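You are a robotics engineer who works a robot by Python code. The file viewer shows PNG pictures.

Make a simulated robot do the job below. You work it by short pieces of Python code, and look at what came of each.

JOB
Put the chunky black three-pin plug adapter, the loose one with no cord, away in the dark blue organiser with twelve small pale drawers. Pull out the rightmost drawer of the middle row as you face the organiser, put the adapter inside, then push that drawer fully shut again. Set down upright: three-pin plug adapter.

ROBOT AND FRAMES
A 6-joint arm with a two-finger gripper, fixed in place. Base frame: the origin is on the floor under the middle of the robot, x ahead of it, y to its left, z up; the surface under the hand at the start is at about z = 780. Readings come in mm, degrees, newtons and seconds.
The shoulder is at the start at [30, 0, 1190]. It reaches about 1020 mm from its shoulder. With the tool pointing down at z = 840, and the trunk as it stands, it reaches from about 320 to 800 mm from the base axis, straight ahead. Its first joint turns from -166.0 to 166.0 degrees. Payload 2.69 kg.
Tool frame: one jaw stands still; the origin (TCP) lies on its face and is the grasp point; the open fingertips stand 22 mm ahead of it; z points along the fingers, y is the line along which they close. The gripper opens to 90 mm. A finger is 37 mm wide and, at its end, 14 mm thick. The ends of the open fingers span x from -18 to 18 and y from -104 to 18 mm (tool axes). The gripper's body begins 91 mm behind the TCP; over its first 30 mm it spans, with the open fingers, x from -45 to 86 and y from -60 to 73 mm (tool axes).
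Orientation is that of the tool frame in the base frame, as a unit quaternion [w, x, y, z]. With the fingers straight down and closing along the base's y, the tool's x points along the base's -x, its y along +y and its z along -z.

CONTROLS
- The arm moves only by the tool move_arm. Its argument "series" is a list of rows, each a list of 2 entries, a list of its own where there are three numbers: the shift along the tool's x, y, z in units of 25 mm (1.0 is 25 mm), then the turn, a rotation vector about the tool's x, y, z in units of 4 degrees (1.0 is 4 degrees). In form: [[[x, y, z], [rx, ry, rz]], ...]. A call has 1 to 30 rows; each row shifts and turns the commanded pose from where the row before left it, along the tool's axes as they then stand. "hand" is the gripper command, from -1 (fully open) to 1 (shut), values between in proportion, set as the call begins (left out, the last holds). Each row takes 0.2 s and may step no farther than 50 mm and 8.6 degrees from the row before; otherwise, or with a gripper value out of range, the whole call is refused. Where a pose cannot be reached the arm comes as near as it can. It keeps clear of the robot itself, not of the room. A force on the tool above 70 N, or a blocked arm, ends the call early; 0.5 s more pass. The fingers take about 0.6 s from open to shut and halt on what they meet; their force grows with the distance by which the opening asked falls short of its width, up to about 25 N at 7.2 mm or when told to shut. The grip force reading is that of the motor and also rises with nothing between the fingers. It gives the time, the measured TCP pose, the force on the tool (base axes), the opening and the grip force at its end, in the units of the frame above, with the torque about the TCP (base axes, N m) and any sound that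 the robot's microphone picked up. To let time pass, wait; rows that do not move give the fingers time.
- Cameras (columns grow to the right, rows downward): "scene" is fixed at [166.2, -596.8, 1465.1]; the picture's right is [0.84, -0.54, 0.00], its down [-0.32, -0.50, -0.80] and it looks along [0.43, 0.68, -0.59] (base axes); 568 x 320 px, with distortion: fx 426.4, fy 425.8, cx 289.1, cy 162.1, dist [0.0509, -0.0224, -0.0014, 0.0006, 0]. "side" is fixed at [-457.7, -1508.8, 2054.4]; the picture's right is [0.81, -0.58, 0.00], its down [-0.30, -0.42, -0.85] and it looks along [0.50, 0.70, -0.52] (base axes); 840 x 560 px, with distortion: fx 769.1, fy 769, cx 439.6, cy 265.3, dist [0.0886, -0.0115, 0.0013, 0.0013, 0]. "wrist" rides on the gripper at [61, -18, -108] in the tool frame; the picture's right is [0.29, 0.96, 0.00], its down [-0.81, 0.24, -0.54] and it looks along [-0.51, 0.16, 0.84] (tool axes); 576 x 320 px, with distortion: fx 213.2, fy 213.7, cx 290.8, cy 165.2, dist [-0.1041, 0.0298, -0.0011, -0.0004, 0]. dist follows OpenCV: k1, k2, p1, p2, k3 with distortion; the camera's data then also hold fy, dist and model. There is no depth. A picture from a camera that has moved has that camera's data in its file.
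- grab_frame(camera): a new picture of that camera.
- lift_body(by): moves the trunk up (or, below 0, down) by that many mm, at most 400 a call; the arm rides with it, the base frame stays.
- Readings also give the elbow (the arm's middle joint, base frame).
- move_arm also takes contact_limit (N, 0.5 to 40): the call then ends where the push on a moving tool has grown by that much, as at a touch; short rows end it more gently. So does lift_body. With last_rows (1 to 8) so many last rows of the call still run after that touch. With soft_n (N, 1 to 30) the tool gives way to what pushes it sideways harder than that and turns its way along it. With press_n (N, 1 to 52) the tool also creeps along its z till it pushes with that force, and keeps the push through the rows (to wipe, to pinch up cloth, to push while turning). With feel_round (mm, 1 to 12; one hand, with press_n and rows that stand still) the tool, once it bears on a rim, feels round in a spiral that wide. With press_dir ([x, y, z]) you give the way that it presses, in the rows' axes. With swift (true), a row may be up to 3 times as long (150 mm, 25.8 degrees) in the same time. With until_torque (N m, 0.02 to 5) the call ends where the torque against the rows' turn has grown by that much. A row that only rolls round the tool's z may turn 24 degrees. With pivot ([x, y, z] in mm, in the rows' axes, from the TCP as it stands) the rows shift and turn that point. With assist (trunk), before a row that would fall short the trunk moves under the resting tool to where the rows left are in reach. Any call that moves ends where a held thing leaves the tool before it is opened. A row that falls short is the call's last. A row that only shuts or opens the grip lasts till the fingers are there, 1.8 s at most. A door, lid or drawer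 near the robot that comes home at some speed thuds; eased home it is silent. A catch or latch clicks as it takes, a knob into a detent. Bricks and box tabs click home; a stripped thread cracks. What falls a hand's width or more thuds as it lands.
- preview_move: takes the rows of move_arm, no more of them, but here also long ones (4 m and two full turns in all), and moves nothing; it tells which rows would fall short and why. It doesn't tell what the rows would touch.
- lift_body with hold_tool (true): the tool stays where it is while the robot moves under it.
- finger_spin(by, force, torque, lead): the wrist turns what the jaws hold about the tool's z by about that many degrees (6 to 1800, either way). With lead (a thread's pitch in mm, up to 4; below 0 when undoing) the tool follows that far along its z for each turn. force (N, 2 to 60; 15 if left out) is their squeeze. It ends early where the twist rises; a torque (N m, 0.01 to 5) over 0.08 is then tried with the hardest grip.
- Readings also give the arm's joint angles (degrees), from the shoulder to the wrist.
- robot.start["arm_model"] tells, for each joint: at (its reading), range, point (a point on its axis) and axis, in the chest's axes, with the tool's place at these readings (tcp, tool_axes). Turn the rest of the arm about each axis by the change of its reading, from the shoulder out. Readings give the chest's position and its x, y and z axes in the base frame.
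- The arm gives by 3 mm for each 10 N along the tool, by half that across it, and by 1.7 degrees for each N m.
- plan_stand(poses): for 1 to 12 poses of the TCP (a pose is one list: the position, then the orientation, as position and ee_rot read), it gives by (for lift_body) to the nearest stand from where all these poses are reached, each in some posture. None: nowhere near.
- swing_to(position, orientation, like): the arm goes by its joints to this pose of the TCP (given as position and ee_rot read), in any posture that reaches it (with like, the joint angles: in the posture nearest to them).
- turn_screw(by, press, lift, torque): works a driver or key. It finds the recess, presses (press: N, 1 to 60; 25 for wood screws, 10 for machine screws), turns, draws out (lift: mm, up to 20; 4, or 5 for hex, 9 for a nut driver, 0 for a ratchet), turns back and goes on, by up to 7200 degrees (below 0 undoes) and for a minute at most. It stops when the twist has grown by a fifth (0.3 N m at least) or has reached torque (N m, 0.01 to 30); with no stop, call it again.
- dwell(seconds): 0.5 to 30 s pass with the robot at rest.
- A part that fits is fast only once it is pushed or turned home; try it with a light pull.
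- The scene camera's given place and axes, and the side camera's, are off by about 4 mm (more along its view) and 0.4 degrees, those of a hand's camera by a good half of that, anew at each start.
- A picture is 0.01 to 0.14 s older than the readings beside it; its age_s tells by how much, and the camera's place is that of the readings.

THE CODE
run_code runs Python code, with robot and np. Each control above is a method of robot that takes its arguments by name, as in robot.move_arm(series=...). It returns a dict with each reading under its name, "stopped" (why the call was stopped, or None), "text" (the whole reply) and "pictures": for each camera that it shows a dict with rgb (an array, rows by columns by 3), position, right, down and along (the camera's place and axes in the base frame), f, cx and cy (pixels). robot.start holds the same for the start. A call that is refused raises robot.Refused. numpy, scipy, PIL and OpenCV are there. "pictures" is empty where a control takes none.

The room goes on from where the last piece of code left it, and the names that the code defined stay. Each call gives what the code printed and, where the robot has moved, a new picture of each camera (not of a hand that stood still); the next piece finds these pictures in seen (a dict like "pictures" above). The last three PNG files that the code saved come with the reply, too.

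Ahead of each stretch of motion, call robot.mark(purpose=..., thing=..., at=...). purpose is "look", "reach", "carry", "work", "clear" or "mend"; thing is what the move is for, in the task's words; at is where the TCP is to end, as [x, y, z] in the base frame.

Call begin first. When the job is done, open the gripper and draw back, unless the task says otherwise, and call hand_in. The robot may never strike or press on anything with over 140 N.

Request:
begin()

```text
The code runs in /workdir/runs/start0.
t: 0.0
position: [568.6, 183.8, 1138.4]
ee_rot: [0.0, 0.0, 1.0, -0.001]
force: [-0.2, -0.5, 0.4]
moment: [0.01, 0.0, 0.01]
grip_width: 90.0
grasp_force: 0.1
joint angles: [-18.9, 27.3, 0.0, 92.8, 0.0, 59.8, 18.9]
elbow: [238.9, 71.9, 1533.9]
trunk travel left (down, up): [-259.0, 281.0]
chest position: [4.4, 1.6, 1189.4]
chest axes: [[1.0, 0.0, -0.003], [0.0, 1.0, -0.0009], [0.003, 0.0009, 1.0]]
at 0 s; pictures: scene, wrist, side
```

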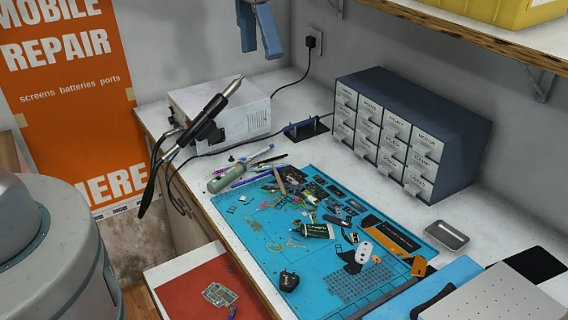

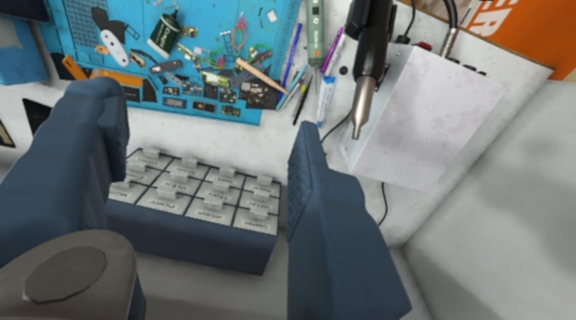

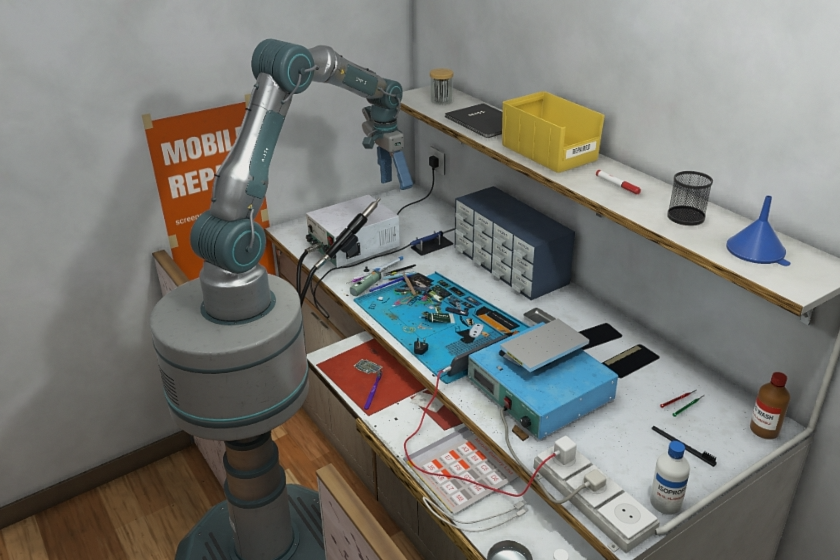

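```python
import cv2, json
from PIL import Image
S=robot.start
print(S.keys())
print(S['arm_model'])
P=S['pictures']
for k,v in P.items():
    print(k,{a:b for a,b in v.items() if a!='rgb'})
def crop(pic,box,s,name):
    im=Image.fromarray(pic['rgb'] if isinstance(pic,dict) else pic).crop(box)
    im=im.resize((im.width*s,im.height*s),Image.BICUBIC); im.save(name)
crop(P['scene'],(320,55,500,215),6,'a.png')
crop(P['scene'],(250,230,350,310),10,'b.png')
crop(P['side'],(390,170,600,380),5,'c.png')
```

```text
dict_keys(['stopped', 'text', 't', 'position', 'ee_rot', 'force', 'moment', 'grip_width', 'grasp_force', 'joint angles', 'elbow', 'trunk travel left (down, up)', 'chest position', 'chest axes', 'pictures', 'arm_model'])
{'at': [-18.86, 27.27, 0.0, 92.82, -0.05, 59.81, 18.88], 'range': [[-164.0, 164.0], [-84.0, 118.0], [0.0, 0.0], [2.0, 147.0], [-164.0, 164.0], [-115.0, 115.0], [-172.0, 172.0]], 'point': [[26.9, -0.9, -172.4], [26.4, -1.0, 0.8], [78.9, 16.9, 109.1], [234.5, 70.1, 343.8], [351.5, 110.0, 318.4], [560.3, 181.3, 191.4], [560.6, 181.4, 121.4]], 'axis': [[0.003, 0.0009, -1.0], [-0.3232, 0.9463, -0.0002], [0.0, 0.0, 0.0], [-0.3232, 0.9463, -0.0002], [0.8203, 0.2801, -0.4987], [-0.3236, 0.9462, -0.0009], [0.0049, 0.0007, -1.0]], 'slides': [False, False, False, False, False, False, False], 'tcp': [561.5, 181.5, -46.6], 'tool_axes': [[-1.0, -0.0001, -0.0049], [-0.0001, 1.0, 0.0007], [0.0049, 0.0007, -1.0]]}
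scene {'position': array([ 166.2, -596.8, 1465.1]), 'right': array([ 0.8427, -0.5383,  0.    ]), 'down': array([-0.3196, -0.5004, -0.8047]), 'along': array([ 0.4332,  0.6781, -0.5937]), 'f': 426.4, 'cx': 289.1, 'cy': 162.1, 'fy': 425.8, 'dist': array([ 0.0509, -0.0224, -0.0014,  0.0006,  0.    ]), 'model': 'radial', 'age_s': 0.092}
wrist {'position': array([ 509.1,  165.9, 1245.3]), 'right': array([-2.884e-01,  9.576e-01, -6.000e-04]), 'down': array([0.8094, 0.2441, 0.534 ]), 'along': array([ 0.5115,  0.1535, -0.8455]), 'f': 213.2, 'cx': 290.8, 'cy': 165.2, 'fy': 213.7, 'dist': array([-0.1041,  0.0298, -0.0011, -0.0004,  0.    ]), 'model': 'radial', 'age_s': 0.089}
side {'position': array([ -457.7, -1508.8,  2054.4]), 'right': array([ 0.8142, -0.5806,  0.    ]), 'down': array([-0.302 , -0.4236, -0.854 ]), 'along': array([ 0.4958,  0.6953, -0.5202]), 'f': 769.1, 'cx': 439.6, 'cy': 265.3, 'fy': 769.0, 'dist': array([ 0.0886, -0.0115,  0.0013,  0.0013,  0.    ]), 'model': 'radial', 'age_s': 0.083}
at 0 s; pictures: a.png, b.png, c.png
```

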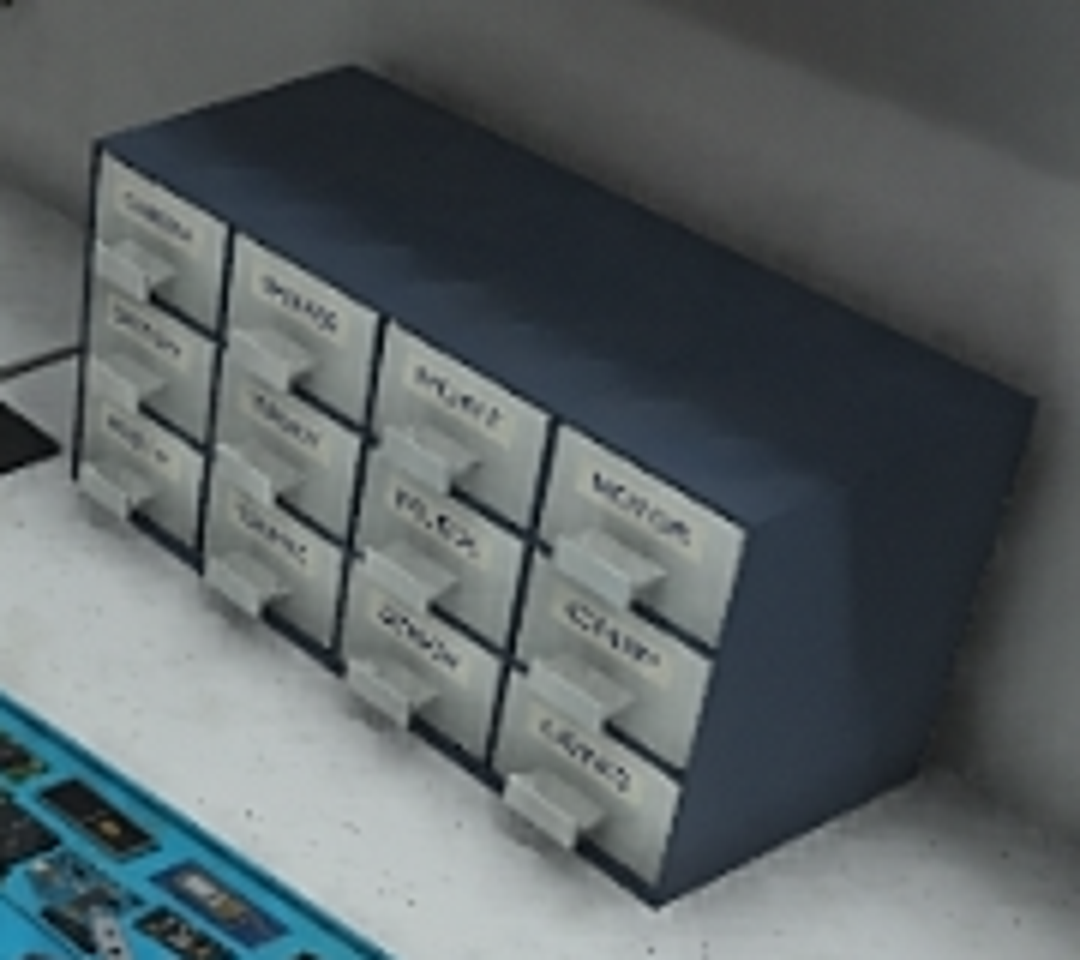

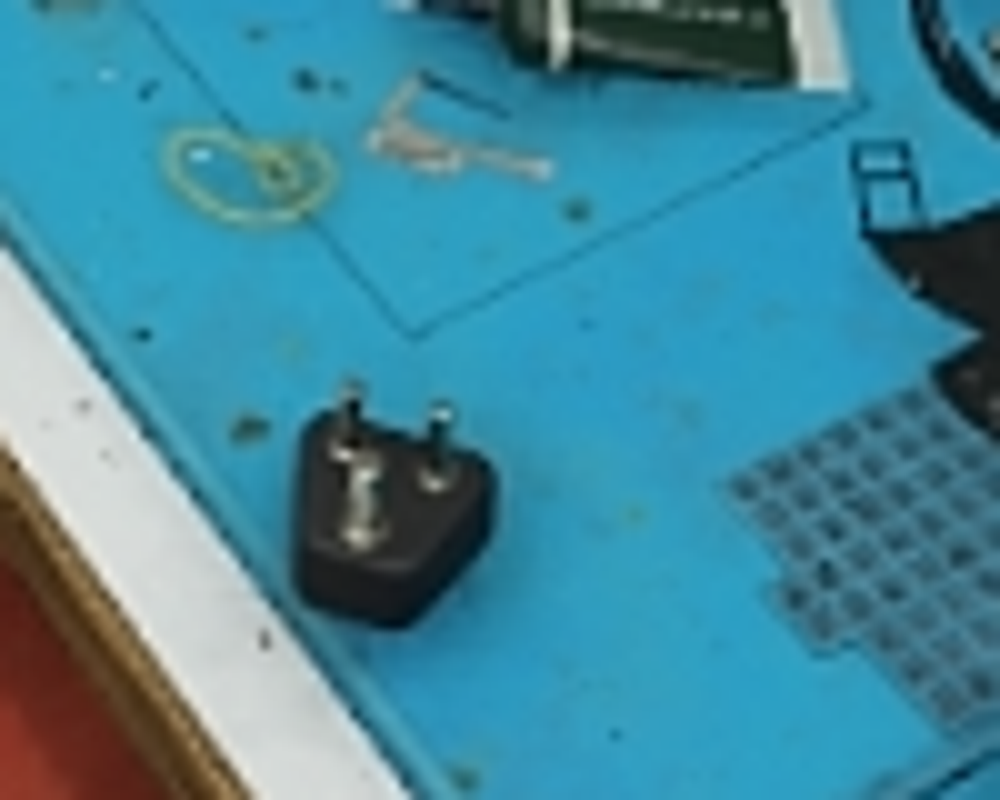

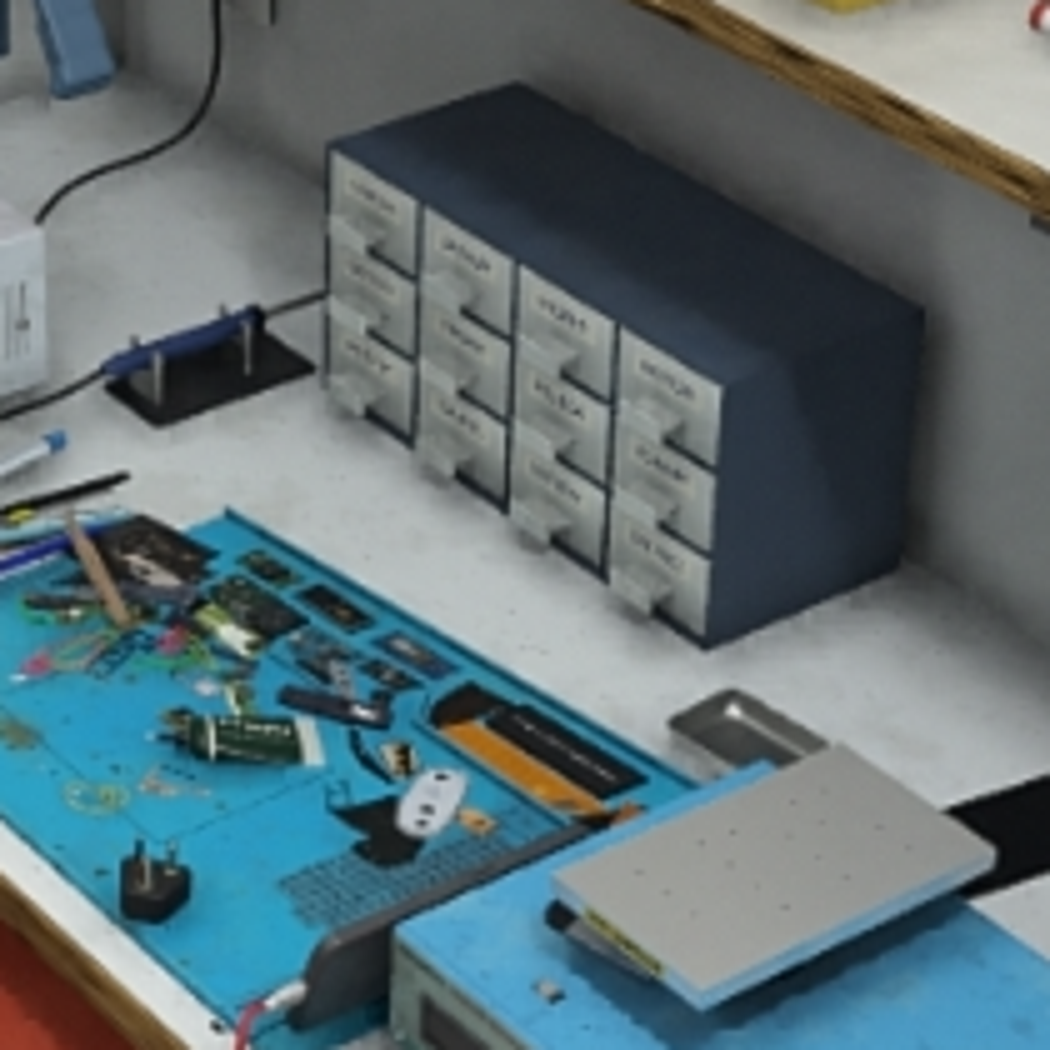

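```python
from scipy.spatial.transform import Rotation as Rot
from scipy.optimize import least_squares
def KD(p): return np.array([[p['f'],0,p['cx']],[0,p['fy'],p['cy']],[0,0,1.]]),np.array(p['dist'],float)
def RC(p): return np.array([p['right'],p['down'],p['along']],float)
def ray(p,uv):
    K,D=KD(p)
    x=cv2.undistortPointsIter(np.array([[uv]],float),K,D,None,None,(3,100,1e-9))[0,0]
    d=RC(p).T@np.array([x[0],x[1],1.]); return np.array(p['position'],float),d/np.linalg.norm(d)
def proj(p,X):
    X=np.atleast_2d(np.array(X,float)); K,D=KD(p)
    c=(X-p['position'])@RC(p).T
    return cv2.projectPoints(c,np.zeros(3),np.zeros(3),K,D)[0][:,0]
def onplane(p,uv,val,ax=2):
    o,d=ray(p,uv); return o+d*(val-o[ax])/d[ax]
def tri(obs):
    A=np.zeros((3,3));b=np.zeros(3)
    for p,uv in obs:
        o,d=ray(p,uv);M=np.eye(3)-np.outer(d,d);A+=M;b+=M@o
    X=np.linalg.solve(A,b)
    return X.round(1),[(proj(p,X)[0]-uv).round(1) for p,uv in obs]
def uc(box,s,u,v): return (box[0]+(u+.5)/s-.5, box[1]+(v+.5)/s-.5)
crop(P['wrist'],(90,130,310,290),5,'a.png')
crop(P['wrist'],(0,0,300,150),4,'b.png')
A=lambda u,v: uc((320,55),6,u,v)
C=lambda u,v: uc((390,170),5,u,v)
for n,a,c in [('TFL',(98,142),(328,146)),('TFR',(750,528),(725,385)),('BFR',(657,908),(706,648)),('TBR',(1037,401),(925,310)),('TBL',(352,65),(520,82)),('BBR',(918,775),(899,566))]:
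    print(n,tri([(P['scene'],A(*a)),(P['side'],C(*c))]), onplane(P['scene'],A(*a),780).round(1))
```

```text
TFL (array([897. , 298.9, 927.4]), [array([-0.8, -1.8]), array([0.8, 1.5])]) [1090.8  531.   780. ]
TFR (array([ 837. , -146.8,  975.6]), [array([ 1.1, -2.7]), array([-0.6,  2. ])]) [1091.8   25.2  780. ]
BFR (array([ 821.2, -161.8,  815.8]), [array([ 1.4, -1.5]), array([-1. ,  1.2])]) [ 850.6 -139.7  780. ]
TBR (array([ 998.2, -140.3,  969.6]), [array([ 0.5, -2.2]), array([-0.2,  1.7])]) [1304.4   26.9  780. ]
TBL (array([1044.2,  283.1,  938.1]), [array([-0.6, -1.9]), array([0.7, 1.7])]) [1297.6  532.3  780. ]
BBR (array([ 982.3, -153.2,  805.6]), [array([ 1.3, -2.1]), array([-0.9,  1.7])]) [1004.5 -139.8  780. ]
at 0 s; pictures: a.png, b.png
```

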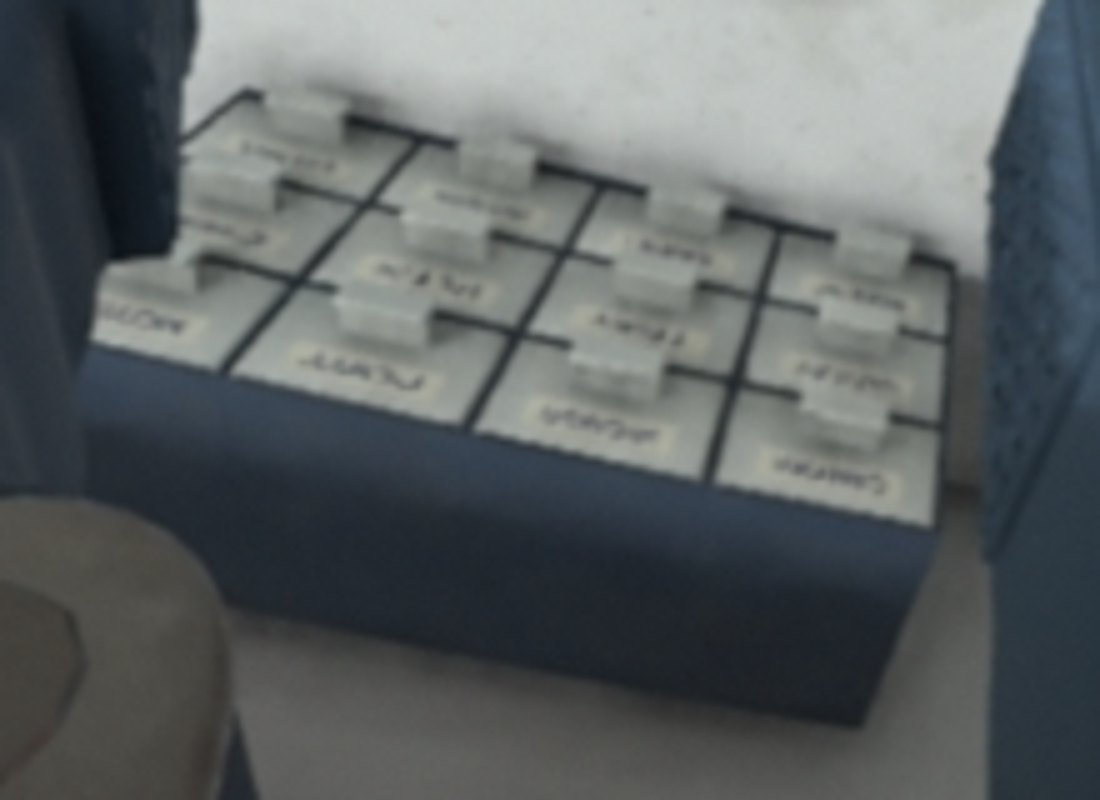

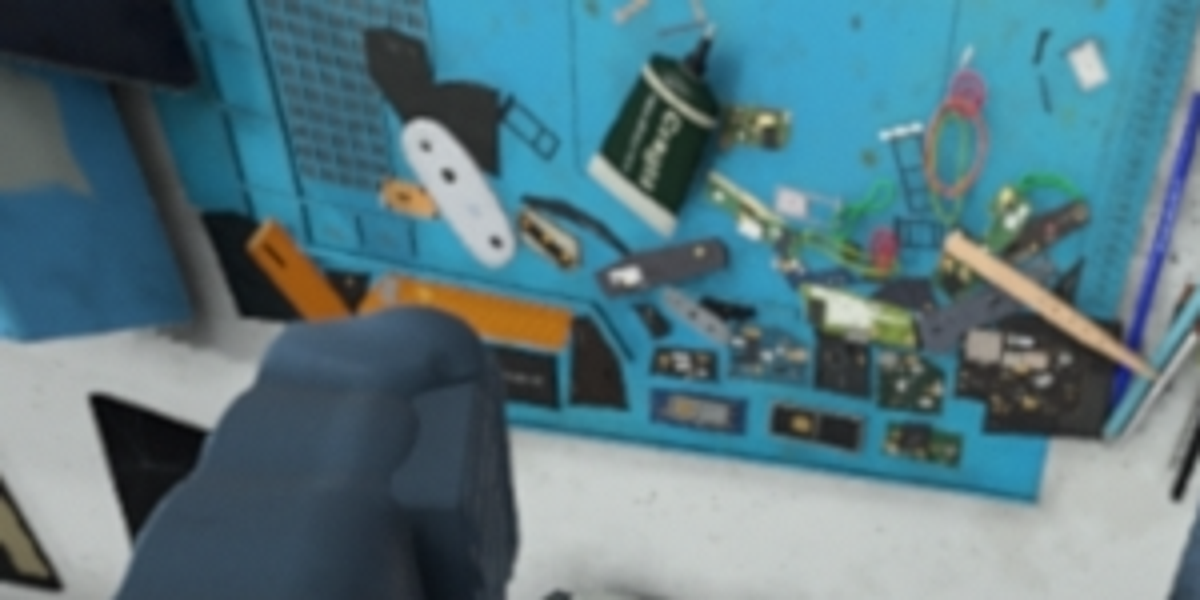

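```python
W0=lambda u,v: uc((90,130),5,u,v)
W1=lambda u,v: uc((0,0),4,u,v)
B=lambda u,v: uc((250,230),10,u,v)
print(tri([(P['scene'],A(657,908)),(P['wrist'],W0(243,89)),(P['side'],C(706,648))]))
print(tri([(P['scene'],A(98,142)),(P['wrist'],W0(940,532)),(P['side'],C(328,146))]))
print(tri([(P['scene'],A(352,65)),(P['wrist'],W0(861,727)),(P['side'],C(520,82))]))
print(tri([(P['scene'],A(74,480)),(P['wrist'],W0(956,262))]))
for a,w in [((556,418),(226,374)),((384,319),(468,431)),((231,231),(709,484)),((495,785),(424,138)),((338,668),(603,184)),((198,567),(780,227)),((366,434),(520,332)),((220,341),(736,383)),((209,452),(760,297))]:
    print(tri([(P['scene'],A(*a)),(P['wrist'],W0(*w))]))
print('mat corner',tri([(P['wrist'],W1(1037,501)),(P['side'],C(227,510))]))
print('tube',tri([(P['wrist'],W1(588,168)),(P['scene'],B(848,88))]))
print('adapter',onplane(P['scene'],B(390,540),792))
```

```text
(array([ 848.3, -137.9,  788.1]), [array([-0.6, -2.7]), array([-0.8,  0.4]), array([0. , 2.3])])
(array([851.1, 240.7, 962.6]), [array([-0.3, -2. ]), array([-0.1,  0.6]), array([0.2, 2. ])])
(array([1006.1,  241.7,  962.5]), [array([ 0.2, -2. ]), array([0.1, 0.9]), array([-0.2,  2.3])])
(array([853.8, 240.9, 773.9]), [array([ 0.2, -0.1]), array([ 0.1, -0.2])])
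(array([853.7, -43.1, 956.6]), [array([ 0.5, -0.7]), array([ 0.4, -0.9])])
(array([854. ,  51. , 955.7]), [array([ 0.6, -0.8]), array([ 0.4, -1.2])])
(array([854.6, 146.5, 954.3]), [array([ 0.7, -0.9]), array([ 0.4, -1.4])])
(array([856.2, -47.3, 776.6]), [array([ 0.2, -0.2]), array([ 0.1, -0.3])])
(array([855.2,  48.5, 778.3]), [array([ 0.4, -0.3]), array([ 0.2, -0.4])])
(array([854.1, 143.9, 778.4]), [array([ 0.5, -0.4]), array([ 0.3, -0.6])])
(array([852.3,  50.5, 900.6]), [array([ 0.3, -0.3]), array([ 0.2, -0.4])])
(array([853.3, 145.5, 899.6]), [array([ 0.3, -0.4]), array([ 0.2, -0.6])])
(array([852.5, 144.6, 841.6]), [array([ 0.1, -0.1]), array([ 0.1, -0.2])])
mat corner (array([702.1, 147.3, 798.2]), [array([-0.8,  1.3]), array([-1. ,  0.5])])
tube (array([ 595.5, -105.9,  784. ]), [array([-0.1,  0.2]), array([-0.1,  0.1])])
adapter [ 445.36901887 -157.80942985  792.        ]
at 0 s; pictures: none, as the robot has not moved
```

```python
crop(P['side'],(330,50,450,200),7,'a.png')
im=P['scene']['rgb'][125:210,395:455].astype(float)
im=np.clip((im-60)*2.0,0,255).astype(np.uint8)
Image.fromarray(im).resize((60*13,85*13),Image.LANCZOS).save('b.png')
crop(P['scene'],(200,0,568,120),4,'c.png')
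```

```text
at 0 s; pictures: a.png, b.png, c.png
```

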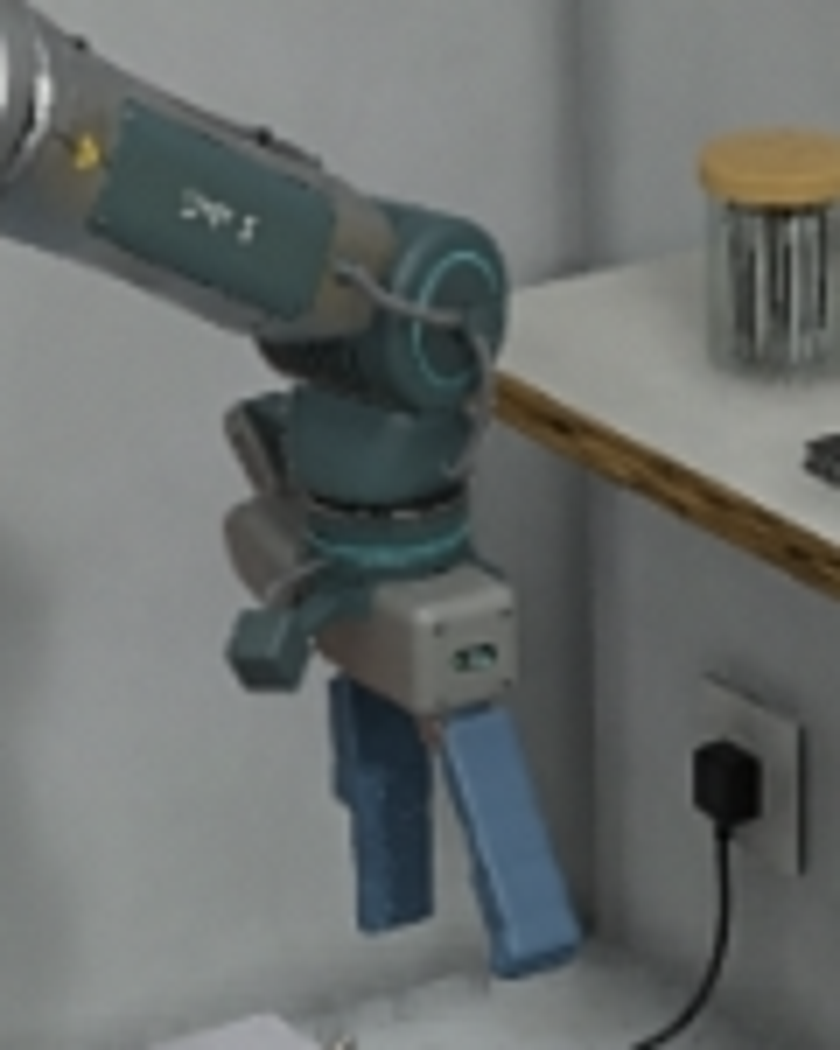

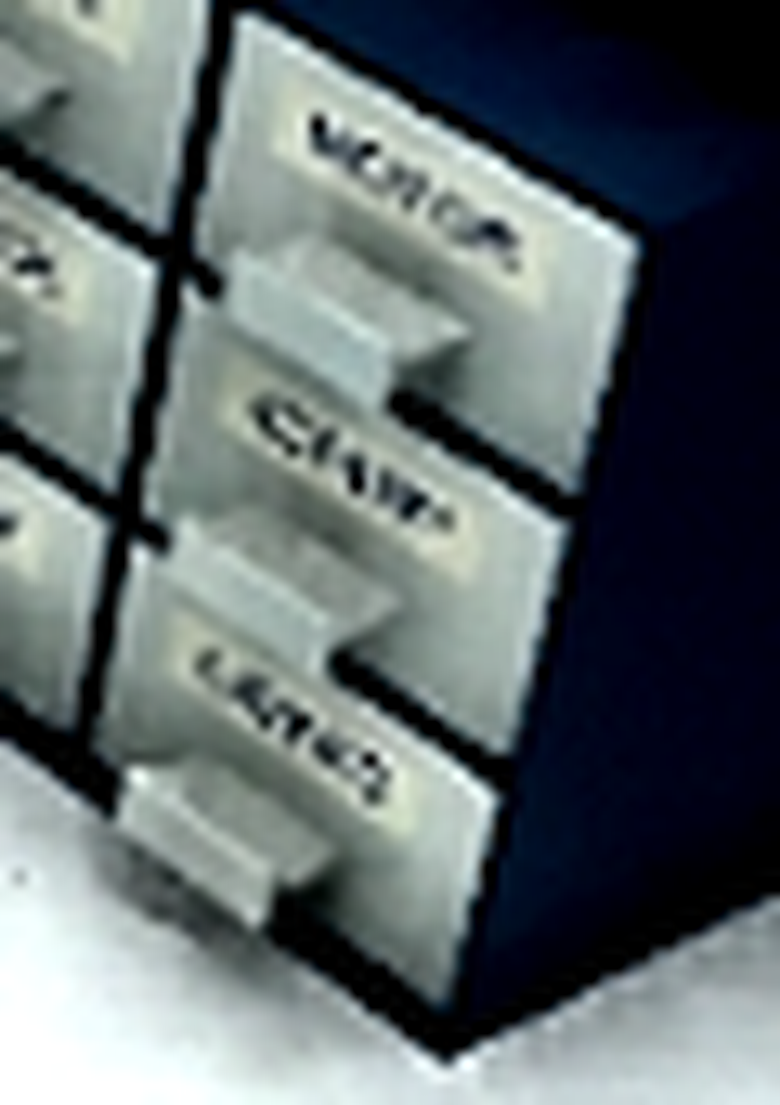

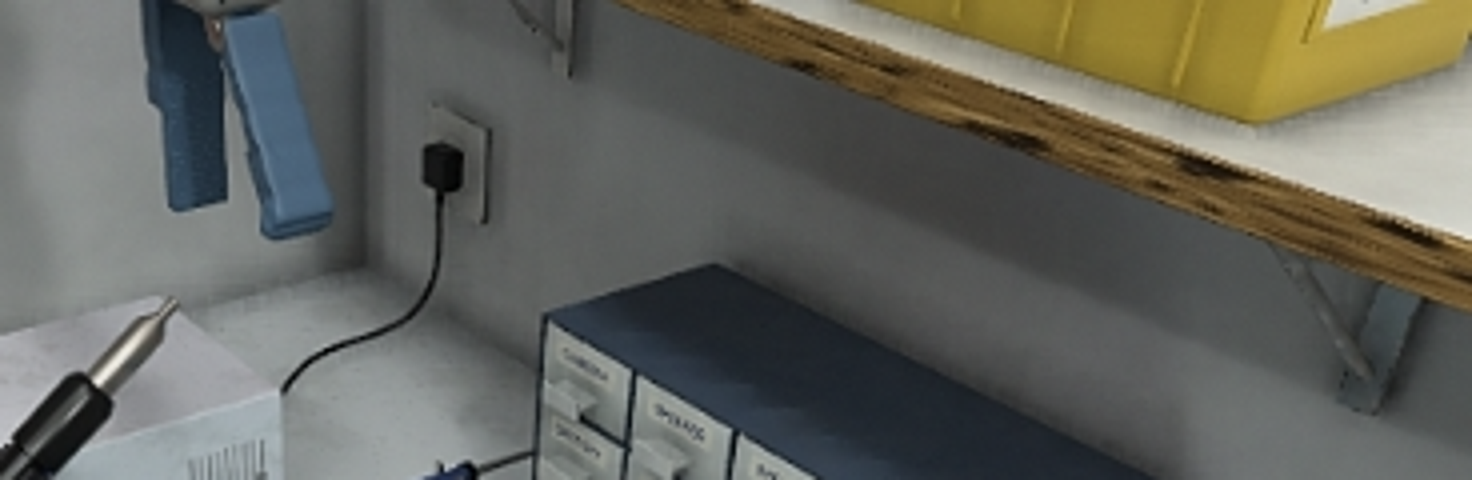

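```python
def adj(p,d):
    q=dict(p); R=Rot.from_rotvec(np.radians(d[3:6])).as_matrix()
    q['position']=np.array(p['position'])+d[:3]
    for k in ['right','down','along']: q[k]=R@np.array(p[k])
    return q
# organiser model: x0,y0(right edge),yaw,W,H,D,z0
def org(m,u,v,w=0):
    x0,y0,yaw,W,H,D,z0=m; c,s=np.cos(np.radians(yaw)),np.sin(np.radians(yaw))
    a=w*D;b=u*W
    return np.array([x0+c*a-s*b,y0+s*a+c*b,z0+v*H])
g=lambda i:(1.5+i*(381-3)/4)/381
r=lambda i:(1.5+i*(180-3)/3)/180
Cc=lambda u,v: uc((200,0),4,u,v)
G=lambda u,v: uc((330,50),7,u,v)
Hh=lambda u,v: uc((395,125),13,u,v)
OB=[('scene',A(657,908),(0,0,0)),('wrist',W0(243,89),(0,0,0)),('side',C(706,648),(0,0,0)),
('scene',A(98,142),(1,1,0)),('wrist',W0(940,532),(1,1,0)),('side',C(328,146),(1,1,0)),
('scene',A(352,65),(1,1,1)),('wrist',W0(861,727),(1,1,1)),('side',C(520,82),(1,1,1)),
('scene',A(74,480),(1,0,0)),('wrist',W0(956,262),(1,0,0)),
('scene',A(752,528),(0,1,0)),('side',C(726,385),(0,1,0)),('scene',A(1037,401),(0,1,1)),('side',C(925,310),(0,1,1)),('scene',A(918,775),(0,0,1)),('side',C(899,566),(0,0,1))]
for a,w,i,j in [((556,416),(225,376),1,3),((384,317),(467,433),2,3),((231,229),(709,486),3,3),((495,785),(424,138),1,0),((338,668),(603,184),2,0),((198,567),(780,227),3,0),((366,434),(520,332),2,2),((220,341),(736,383),3,2),((209,452),(760,297),3,1)]:
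    OB+=[('scene',A(*a),(g(i),r(j),0)),('wrist',W0(*w),(g(i),r(j),0))]
OB+=[('scene',Hh(178,262),(g(1),r(2),0)),('scene',Hh(128,518),(g(1),r(1),0)),('wrist',W0(303,279),(g(1),r(2),0)),('wrist',W0(368,203),(g(1),r(1),0)),('wrist',W0(566,252),(g(2),r(1),0))]
FX=[('scene',Cc(228,200),[568.6+18.5,183.8,1138.4-22]),('scene',Cc(176,212),[568.6-18.5,183.8,1138.4-22]),('side',G(434,918),[568.6+18.5,183.8,1116.4]),('side',G(368,936),[568.6-18.5,183.8,1116.4])]
def res(x):
    cams={'scene':adj(P['scene'],x[7:13]),'side':adj(P['side'],x[13:19]),'wrist':adj(P['wrist'],x[19:25])}
    o=[(proj(cams[c],org(x[:7],*m))[0]-uv)/0.5 for c,uv,m in OB]
    o+=[(proj(cams[c],X)[0]-uv)/1.0 for c,uv,X in FX]
    o+=[x[7:10]/4,x[10:13]/.3,x[13:16]/4,x[16:19]/.3,x[19:22]/2,x[22:25]/.2,[(x[6]-780)/3]]
    return np.concatenate(o)
x=least_squares(res,np.r_[853,-140,0,381,180,152,780,np.zeros(18)]).x
print(x.round(2)); print(res(x).round(1))
m0=x[:7]; dS,dD,dW=x[7:13],x[13:19],x[19:25]
sc,sd,wr=adj(P['scene'],dS),adj(P['side'],dD),adj(P['wrist'],dW)
# shelf edge: lines along y
def line_y(obs):
    def f(v):
        o=[]
        for p,uv in obs:
            oo,d=ray(p,uv); n=np.cross(d,[0,1,0]); n/=np.linalg.norm(n); o.append(n@(np.array([v[0],0,v[1]])-oo))
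        return o
    s=least_squares(f,[800,1200]); return s.x,s.fun
print('shelf bottom front',line_y([(sc,Cc(620,2)),(sc,Cc(1470,312)),(sd,G(500,410)),(sd,G(838,597))]))
print('shelf top front',line_y([(sc,Cc(750,2)),(sc,Cc(1470,238)),(sd,G(500,372)),(sd,G(838,558))]))
for n,uv in [('root right top',(470,330)),('root right mid',(402,603)),('root right bot',(338,858)),('root left top',(312,235)),('root left bot',(190,755))]:
    print(n,onplane(sc,Hh(*uv),m0[0],0).round(1))
```

```text
[ 8.5155e+02 -1.3698e+02 -8.0000e-02  3.7738e+02  1.7939e+02  1.5281e+02
  7.8093e+02  1.9300e+00  3.2000e-01 -1.6300e+00  3.9000e-01  1.5000e-01
 -1.0000e-01 -5.8000e-01 -2.5200e+00 -1.0700e+00 -8.0000e-02  2.1000e-01
 -6.0000e-02  6.0000e-01 -1.3200e+00 -2.3800e+00  3.3000e-01 -5.0000e-02
 -8.0000e-02]
[ 0.9 -0.3  0.2  1.3  0.6  0.7 -0.2  0.  -0.3  0.8  0.3 -1.3  0.1  0.
 -0.3  0.2 -1.1 -0.3  0.5 -1.  -0.5  1.6  1.4 -0.4  0.2  0.4  0.8  0.8
 -0.1 -0.3  0.4 -0.3 -0.3  0.7 -0.2 -0.6 -1.1 -0.3  0.  -1.  -0.3 -0.6
  0.7 -1.2 -1.3 -0.9 -3.2 -2.9  0.6  0.5 -1.4 -1.1  0.8 -0.2  0.2 -0.6
  0.5 -0.3  0.   1.5  0.6 -0.1  0.3  1.6 -0.1 -1.   0.1  2.3  0.2 -0.3
 -0.5  0.9 -0.6  1.6  0.2  0.4  0.8 -0.   0.4 -0.6  1.5  0.3 -0.9  0.9
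  1.1 -0.2 -0.6  0.5  0.5  0.1 -0.4  1.3  0.5 -0.3 -0.1 -0.6 -0.3 -0.3
  0.7 -0.2  0.3 -0.7 -1.2  1.7 -0.3 -0.4  0.3]
shelf bottom front (array([ 809.72151815, 1192.8591533 ]), array([-0.77211744,  0.8090044 , -2.0638135 ,  2.02728885]))
shelf top front (array([ 789.78954672, 1223.82527997]), array([ 0.2994804 , -0.26414159, -2.37702979,  2.34248037]))
root right top [ 851.6 -105.5  923. ]
root right mid [ 851.6 -104.6  863.9]
root right bot [ 851.6 -103.6  804.3]
root left top [851.6 -69.8 922.6]
root left bot [851.6 -66.9 803.8]
at 0 s; pictures: none, as the robot has not moved
```

```python
for n,uv in [('top lip right top',(395,365)),('top lip right bottom',(380,412)),('mid lip rt',(330,635)),('mid lip rb',(318,682)),('bot lip rt',(272,882)),('bot lip rb',(260,927))]:
    print(n,onplane(sc,Hh(*uv),-106,1).round(1))
for n,uv in [('top lip left top',(226,262)),('top lip lb',(220,305)),('mid',(172,528)),('bot lt',(124,775)),('bot lb',(116,820))]:
    print(n,onplane(sc,Hh(*uv),-70,1).round(1))
crop(P['side'],(405,328,437,362),28,'a.png')
im=P['scene']['rgb'][262:298,272:308].astype(float)
im=np.clip((im/255)**0.6*300-30,0,255).astype(np.uint8)
Image.fromarray(im).resize((36*26,36*26),Image.LANCZOS).save('b.png')
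crop(P['side'],(400,290,660,460),5,'c.png')
```

```text
top lip right top [ 833.1 -106.   923.1]
top lip right bottom [ 831.9 -106.   913.8]
mid lip rt [ 831.8 -106.   865.9]
mid lip rb [ 831.4 -106.   855.6]
bot lip rt [ 831.  -106.   809.8]
bot lip rb [ 830.4 -106.   799.3]
top lip left top [830. -70. 925.]
top lip lb [830.7 -70.  915.7]
mid [829.8 -70.  867.7]
bot lt [830.1 -70.  810.5]
bot lb [830.3 -70.  799.6]
at 0 s; pictures: a.png, b.png, c.png
```

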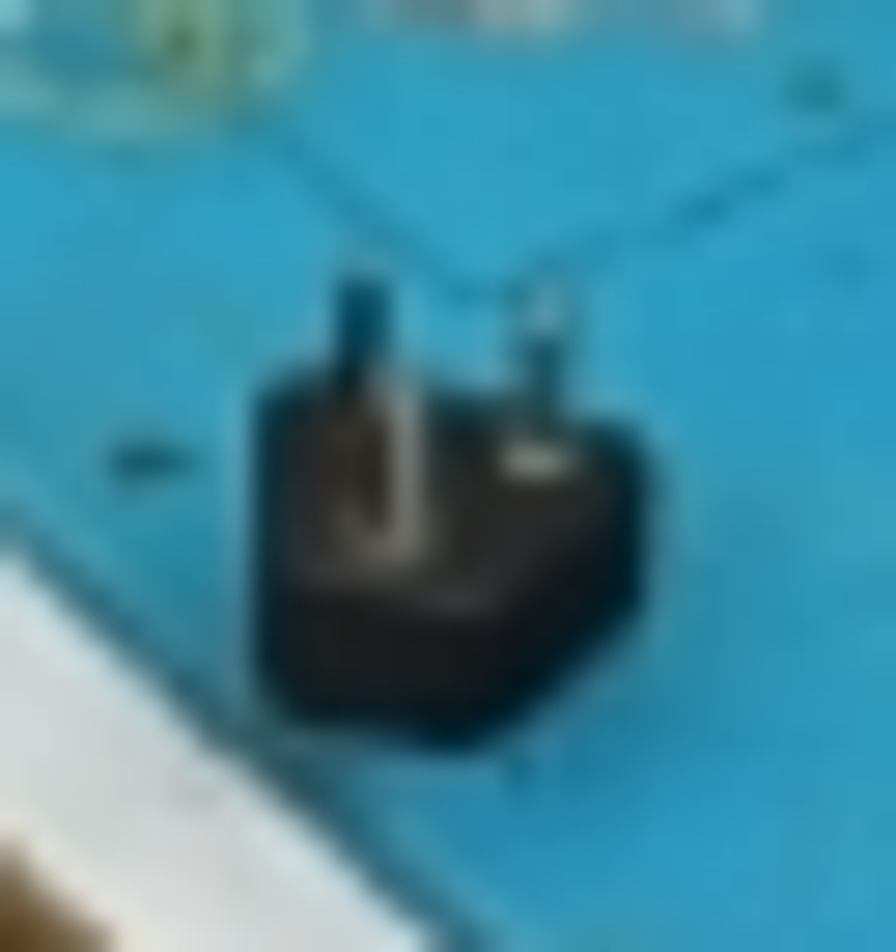

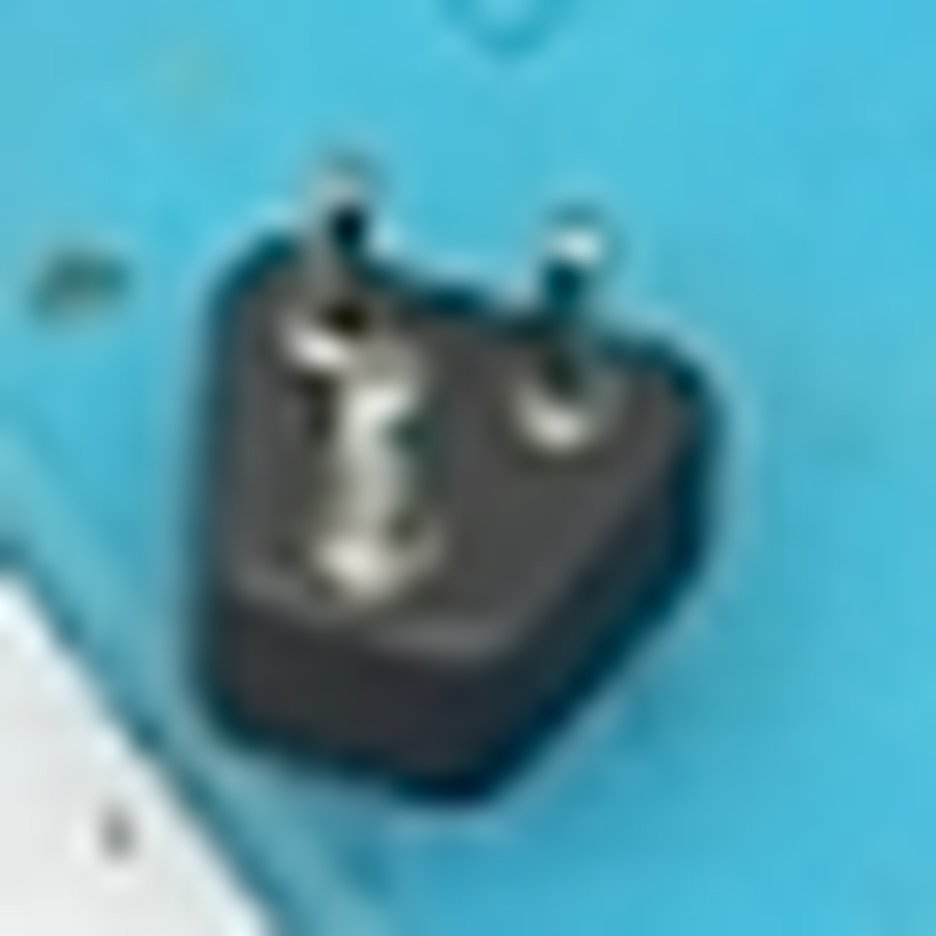

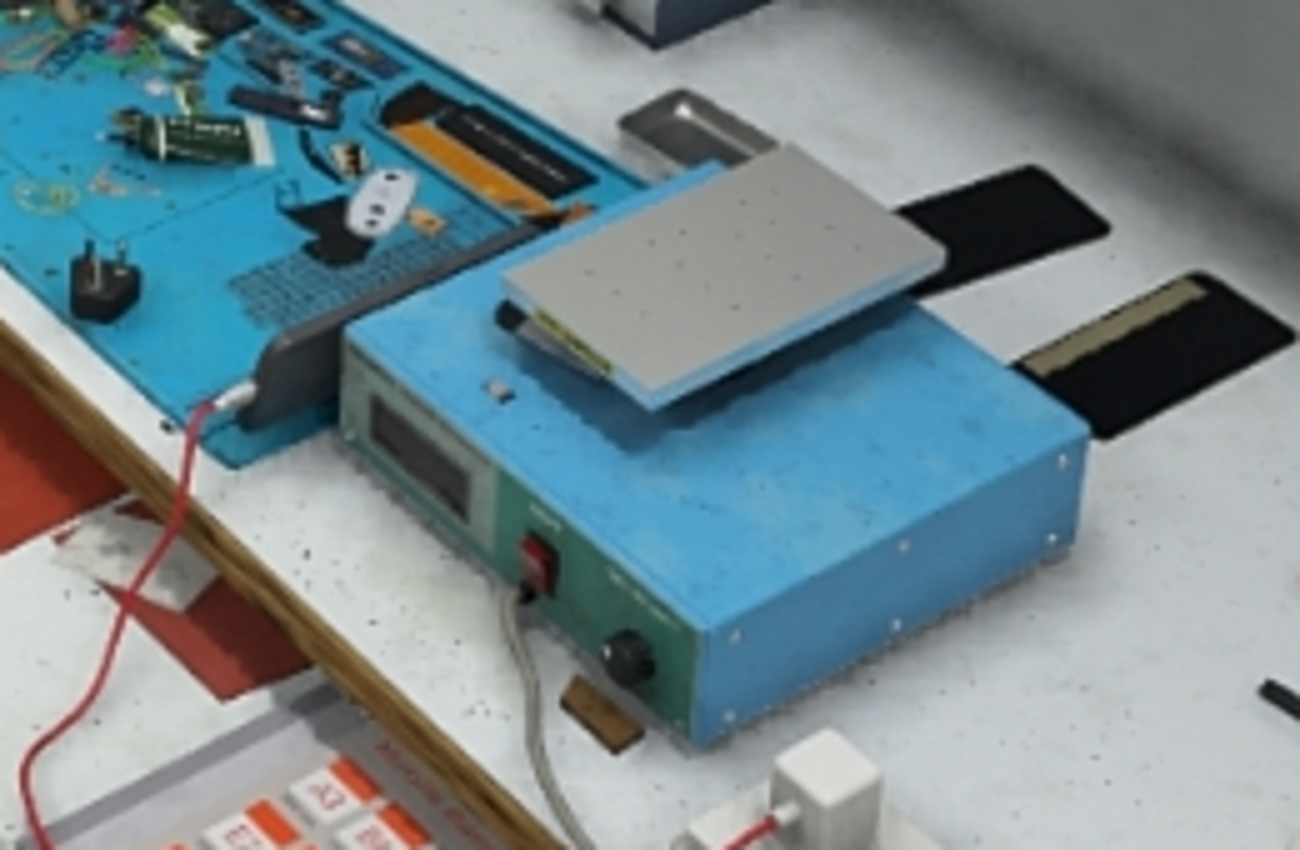

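```python
E=lambda u,v: uc((272,262),26,u,v)
F=lambda u,v: uc((405,328),28,u,v)
M=lambda u,v: uc((400,290),5,u,v)
zm=783.5
for n,uv in [('bl',(205,725)),('br',(480,808)),('r',(700,575))]: print(n,onplane(sc,E(*uv),zm).round(1))
for h in (18,21):
  print(h)
  for n,uv in [('tl',(212,585)),('tr',(495,665)),('r',(715,400)),('far r',(680,350)),('far l',(270,235)),('l',(215,290)),('pinE',(368,560)),('pin1',(335,330)),('pin2',(560,405))]: print(' ',n,onplane(sc,E(*uv),zm+h).round(1))
for h in (36,39,42):
  print(h,[onplane(sc,E(*uv),zm+h).round(1) for uv in [(380,375),(342,180),(575,235)]])
for n,uv in [('bl',(270,715)),('br',(475,755)),('r',(645,605))]: print(n,onplane(sd,F(*uv),zm).round(1))
print('phone bottom',onplane(sd,M(250,430),zm),'machine corner',onplane(sd,M(343,435),780))
print('wand tip',tri([(sc,(243,75)),(wr,(357,138)),(sd,(380,198))]))
print('wand',tri([(sc,(222,97)),(wr,(366,76))]))
```

```text
bl [ 428.1 -149.4  783.5]
br [ 441.2 -166.5  783.5]
r [ 466.1 -158.   783.5]
18
  tl [ 428.  -151.1  801.5]
  tr [ 441.5 -168.1  801.5]
  r [ 467.9 -157.2  801.5]
  far r [ 468.2 -152.   801.5]
  far l [ 448.4 -126.4  801.5]
  l [ 442.2 -128.5  801.5]
  pinE [ 438.7 -155.4  801.5]
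  pin1 [ 447.8 -136.5  801.5]
  pin2 [ 458.  -151.4  801.5]
21
  tl [ 426.9 -153.1  804.5]
  tr [ 440.2 -170.1  804.5]
  r [ 466.5 -159.2  804.5]
  far r [ 466.9 -154.   804.5]
  far l [ 447.1 -128.5  804.5]
  l [ 441.  -130.7  804.5]
  pinE [ 437.5 -157.4  804.5]
  pin1 [ 446.5 -138.6  804.5]
  pin2 [ 456.7 -153.4  804.5]
36 [array([ 440.7, -154.2,  819.5]), array([ 447.8, -137.8,  819.5]), array([ 459.4, -151.3,  819.5])]
39 [array([ 439.5, -156.3,  822.5]), array([ 446.5, -139.9,  822.5]), array([ 458. , -153.3,  822.5])]
42 [array([ 438.2, -158.3,  825.5]), array([ 445.2, -142. ,  825.5]), array([ 456.7, -155.4,  825.5])]
bl [ 428.3 -149.7  783.5]
br [ 440.7 -166.1  783.5]
r [ 466.9 -156.6  783.5]
phone bottom [ 450.14615974 -279.42650038  783.5       ] machine corner [ 488.96304613 -306.89522665  780.        ]
wand tip (array([ 586.7,  264.3, 1028.2]), [array([ 0.3, -0.1]), array([-1.7,  1.4]), array([-1. ,  0.2])])
wand (array([524.1, 259.9, 988.9]), [array([-0., -0.]), array([-0.1,  0.1])])
at 0 s; pictures: none, as the robot has not moved
```

```python
last=dict(S)
def q2R(q): return Rot.from_quat([q[1],q[2],q[3],q[0]])
def R2q(R): q=R.as_quat(); return [float(q[3]),float(q[0]),float(q[1]),float(q[2])]
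Rdown=Rot.from_matrix(np.diag([-1.,1,-1]))
def ori(tilt=0,yaw=0): return Rot.from_euler('z',yaw,degrees=True)*Rot.from_euler('y',-tilt,degrees=True)*Rdown
def cur(): return np.array(last['position'],float),q2R(last['ee_rot'])
def torows(poses,start=None):
    p,R=start or cur(); rows=[]
    for p2,R2 in poses:
        rows.append([(R.inv().apply(p2-p)/25).tolist(),(np.degrees((R.inv()*R2).as_rotvec())/4).tolist()]); p,R=p2,R2
    return rows
def path(pts,R1,step=38,astep=7,start=None,rwin=(0,1),nmin=3):
    # Bezier curve through control points, eased in time
    from math import comb
    p0,R0=start or cur(); cp=np.array([p0]+[np.array(p,float) for p in pts]); k=len(cp)-1
    t=np.linspace(0,1,400); Bz=sum(comb(k,i)*((t**i)*(1-t)**(k-i))[:,None]*cp[i] for i in range(k+1))
    L=np.r_[0,np.cumsum(np.linalg.norm(np.diff(Bz,axis=0),axis=1))]; rv=(R0.inv()*R1).as_rotvec()
    for n in range(nmin,31):
        u=np.arange(0,n+1)/n; s=(1-np.cos(np.pi*u))/2*0.7+0.3*u
        a=np.clip((s-rwin[0])/(rwin[1]-rwin[0]),0,1)
        if np.diff(s).max()*L[-1]<=step and np.diff(a).max()*np.degrees(np.linalg.norm(rv))<=astep: break
    return [(np.array([np.interp(si*L[-1],L,Bz[:,j]) for j in range(3)]),R0*Rot.from_rotvec(rv*ai)) for si,ai in zip(s[1:],a[1:])]
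def hand(w): return float(1-2*w/90)
def go(poses,**kw):
    global last
    r=robot.move_arm(series=torows(poses),**kw); last=r; print(r['text']); return r
R45=ori(45); print(R45.as_matrix().round(2))
zt=R45.apply([0,0,1])
grasp=np.array([836,-70,850])-22*zt; print(grasp)
pre=grasp+np.array([-45,6,22])
ps=path([pre],R45); print(len(ps))
print(robot.preview_move(series=torows(ps))['text'])
print(robot.plan_stand(poses=[list(map(float,grasp))+R2q(R45),[720,-70,866]+R2q(R45),[460,-138,808]+R2q(ori(0,-52.4)),[785,-74,868]+R2q(ori()),[785,-74,950]+R2q(ori())]))
```

```text
[[-0.71  0.    0.71]
 [ 0.    1.    0.  ]
 [-0.71  0.   -0.71]]
[820.44365081 -70.         865.55634919]
16
every row is in reach
{'stopped': None, 'text': 'by: None', 'by': None, 'pictures': {}}
at 0 s; pictures: scene, wrist, side
```

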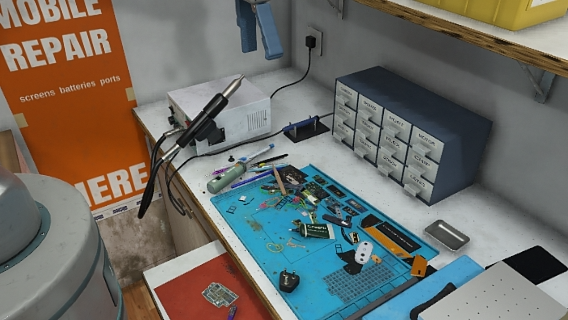

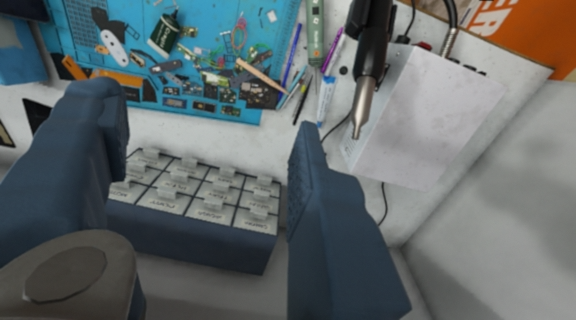

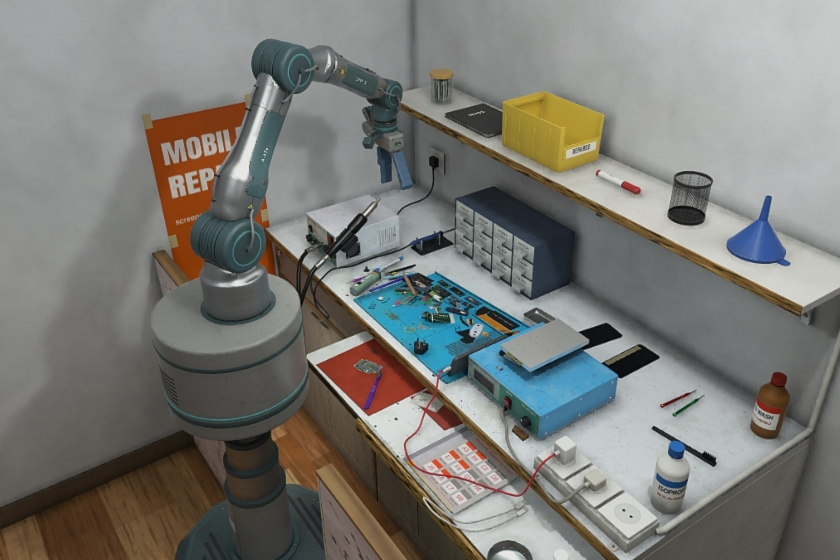

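```python
for p,R in [(grasp,R45),([720,-70,866],R45),([460,-138,808],ori(0,-52.4)),([785,-74,868],ori()),([785,-74,950],ori()),([770,-74,868],ori()),([770,-74,950],ori()),([785,-74,868],ori(8)),([785,-74,950],ori(8))]:
    p=np.array(p,float)
    print(p,robot.plan_stand(poses=[list(map(float,p))+R2q(R)])['text'],'|',robot.preview_move(series=torows(path([p],R)))['text'])
```

```text
[820.44365081 -70.         865.55634919] by: -100.0 | would fall short: row 13, 14, 15, 16, 17 (row 13: the arm can't take that pose from this posture; short by 27.0 mm and 3.0 degrees; another posture of the arm reaches the last pose; with assist the robot looks for a place from which the rows are in reach)
[720. -70. 866.] by: 0.0 | would fall short: row 10, 11, 12, 13, 14, 15 (row 10: the arm can't take that pose from this posture; short by 26.0 mm and 3.0 degrees; another posture of the arm reaches the last pose; with assist the robot looks for a place from which the rows are in reach)
[ 460. -138.  808.] by: 0.0 | every row is in reach
[785. -74. 868.] by: None | every row is in reach
[785. -74. 950.] by: None | every row is in reach
[770. -74. 868.] by: -100.0 | every row is in reach
[770. -74. 950.] by: 0.0 | every row is in reach
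[785. -74. 868.] by: 0.0 | every row is in reach
[785. -74. 950.] by: 0.0 | every row is in reach
at 0 s; pictures: scene, wrist, side
```

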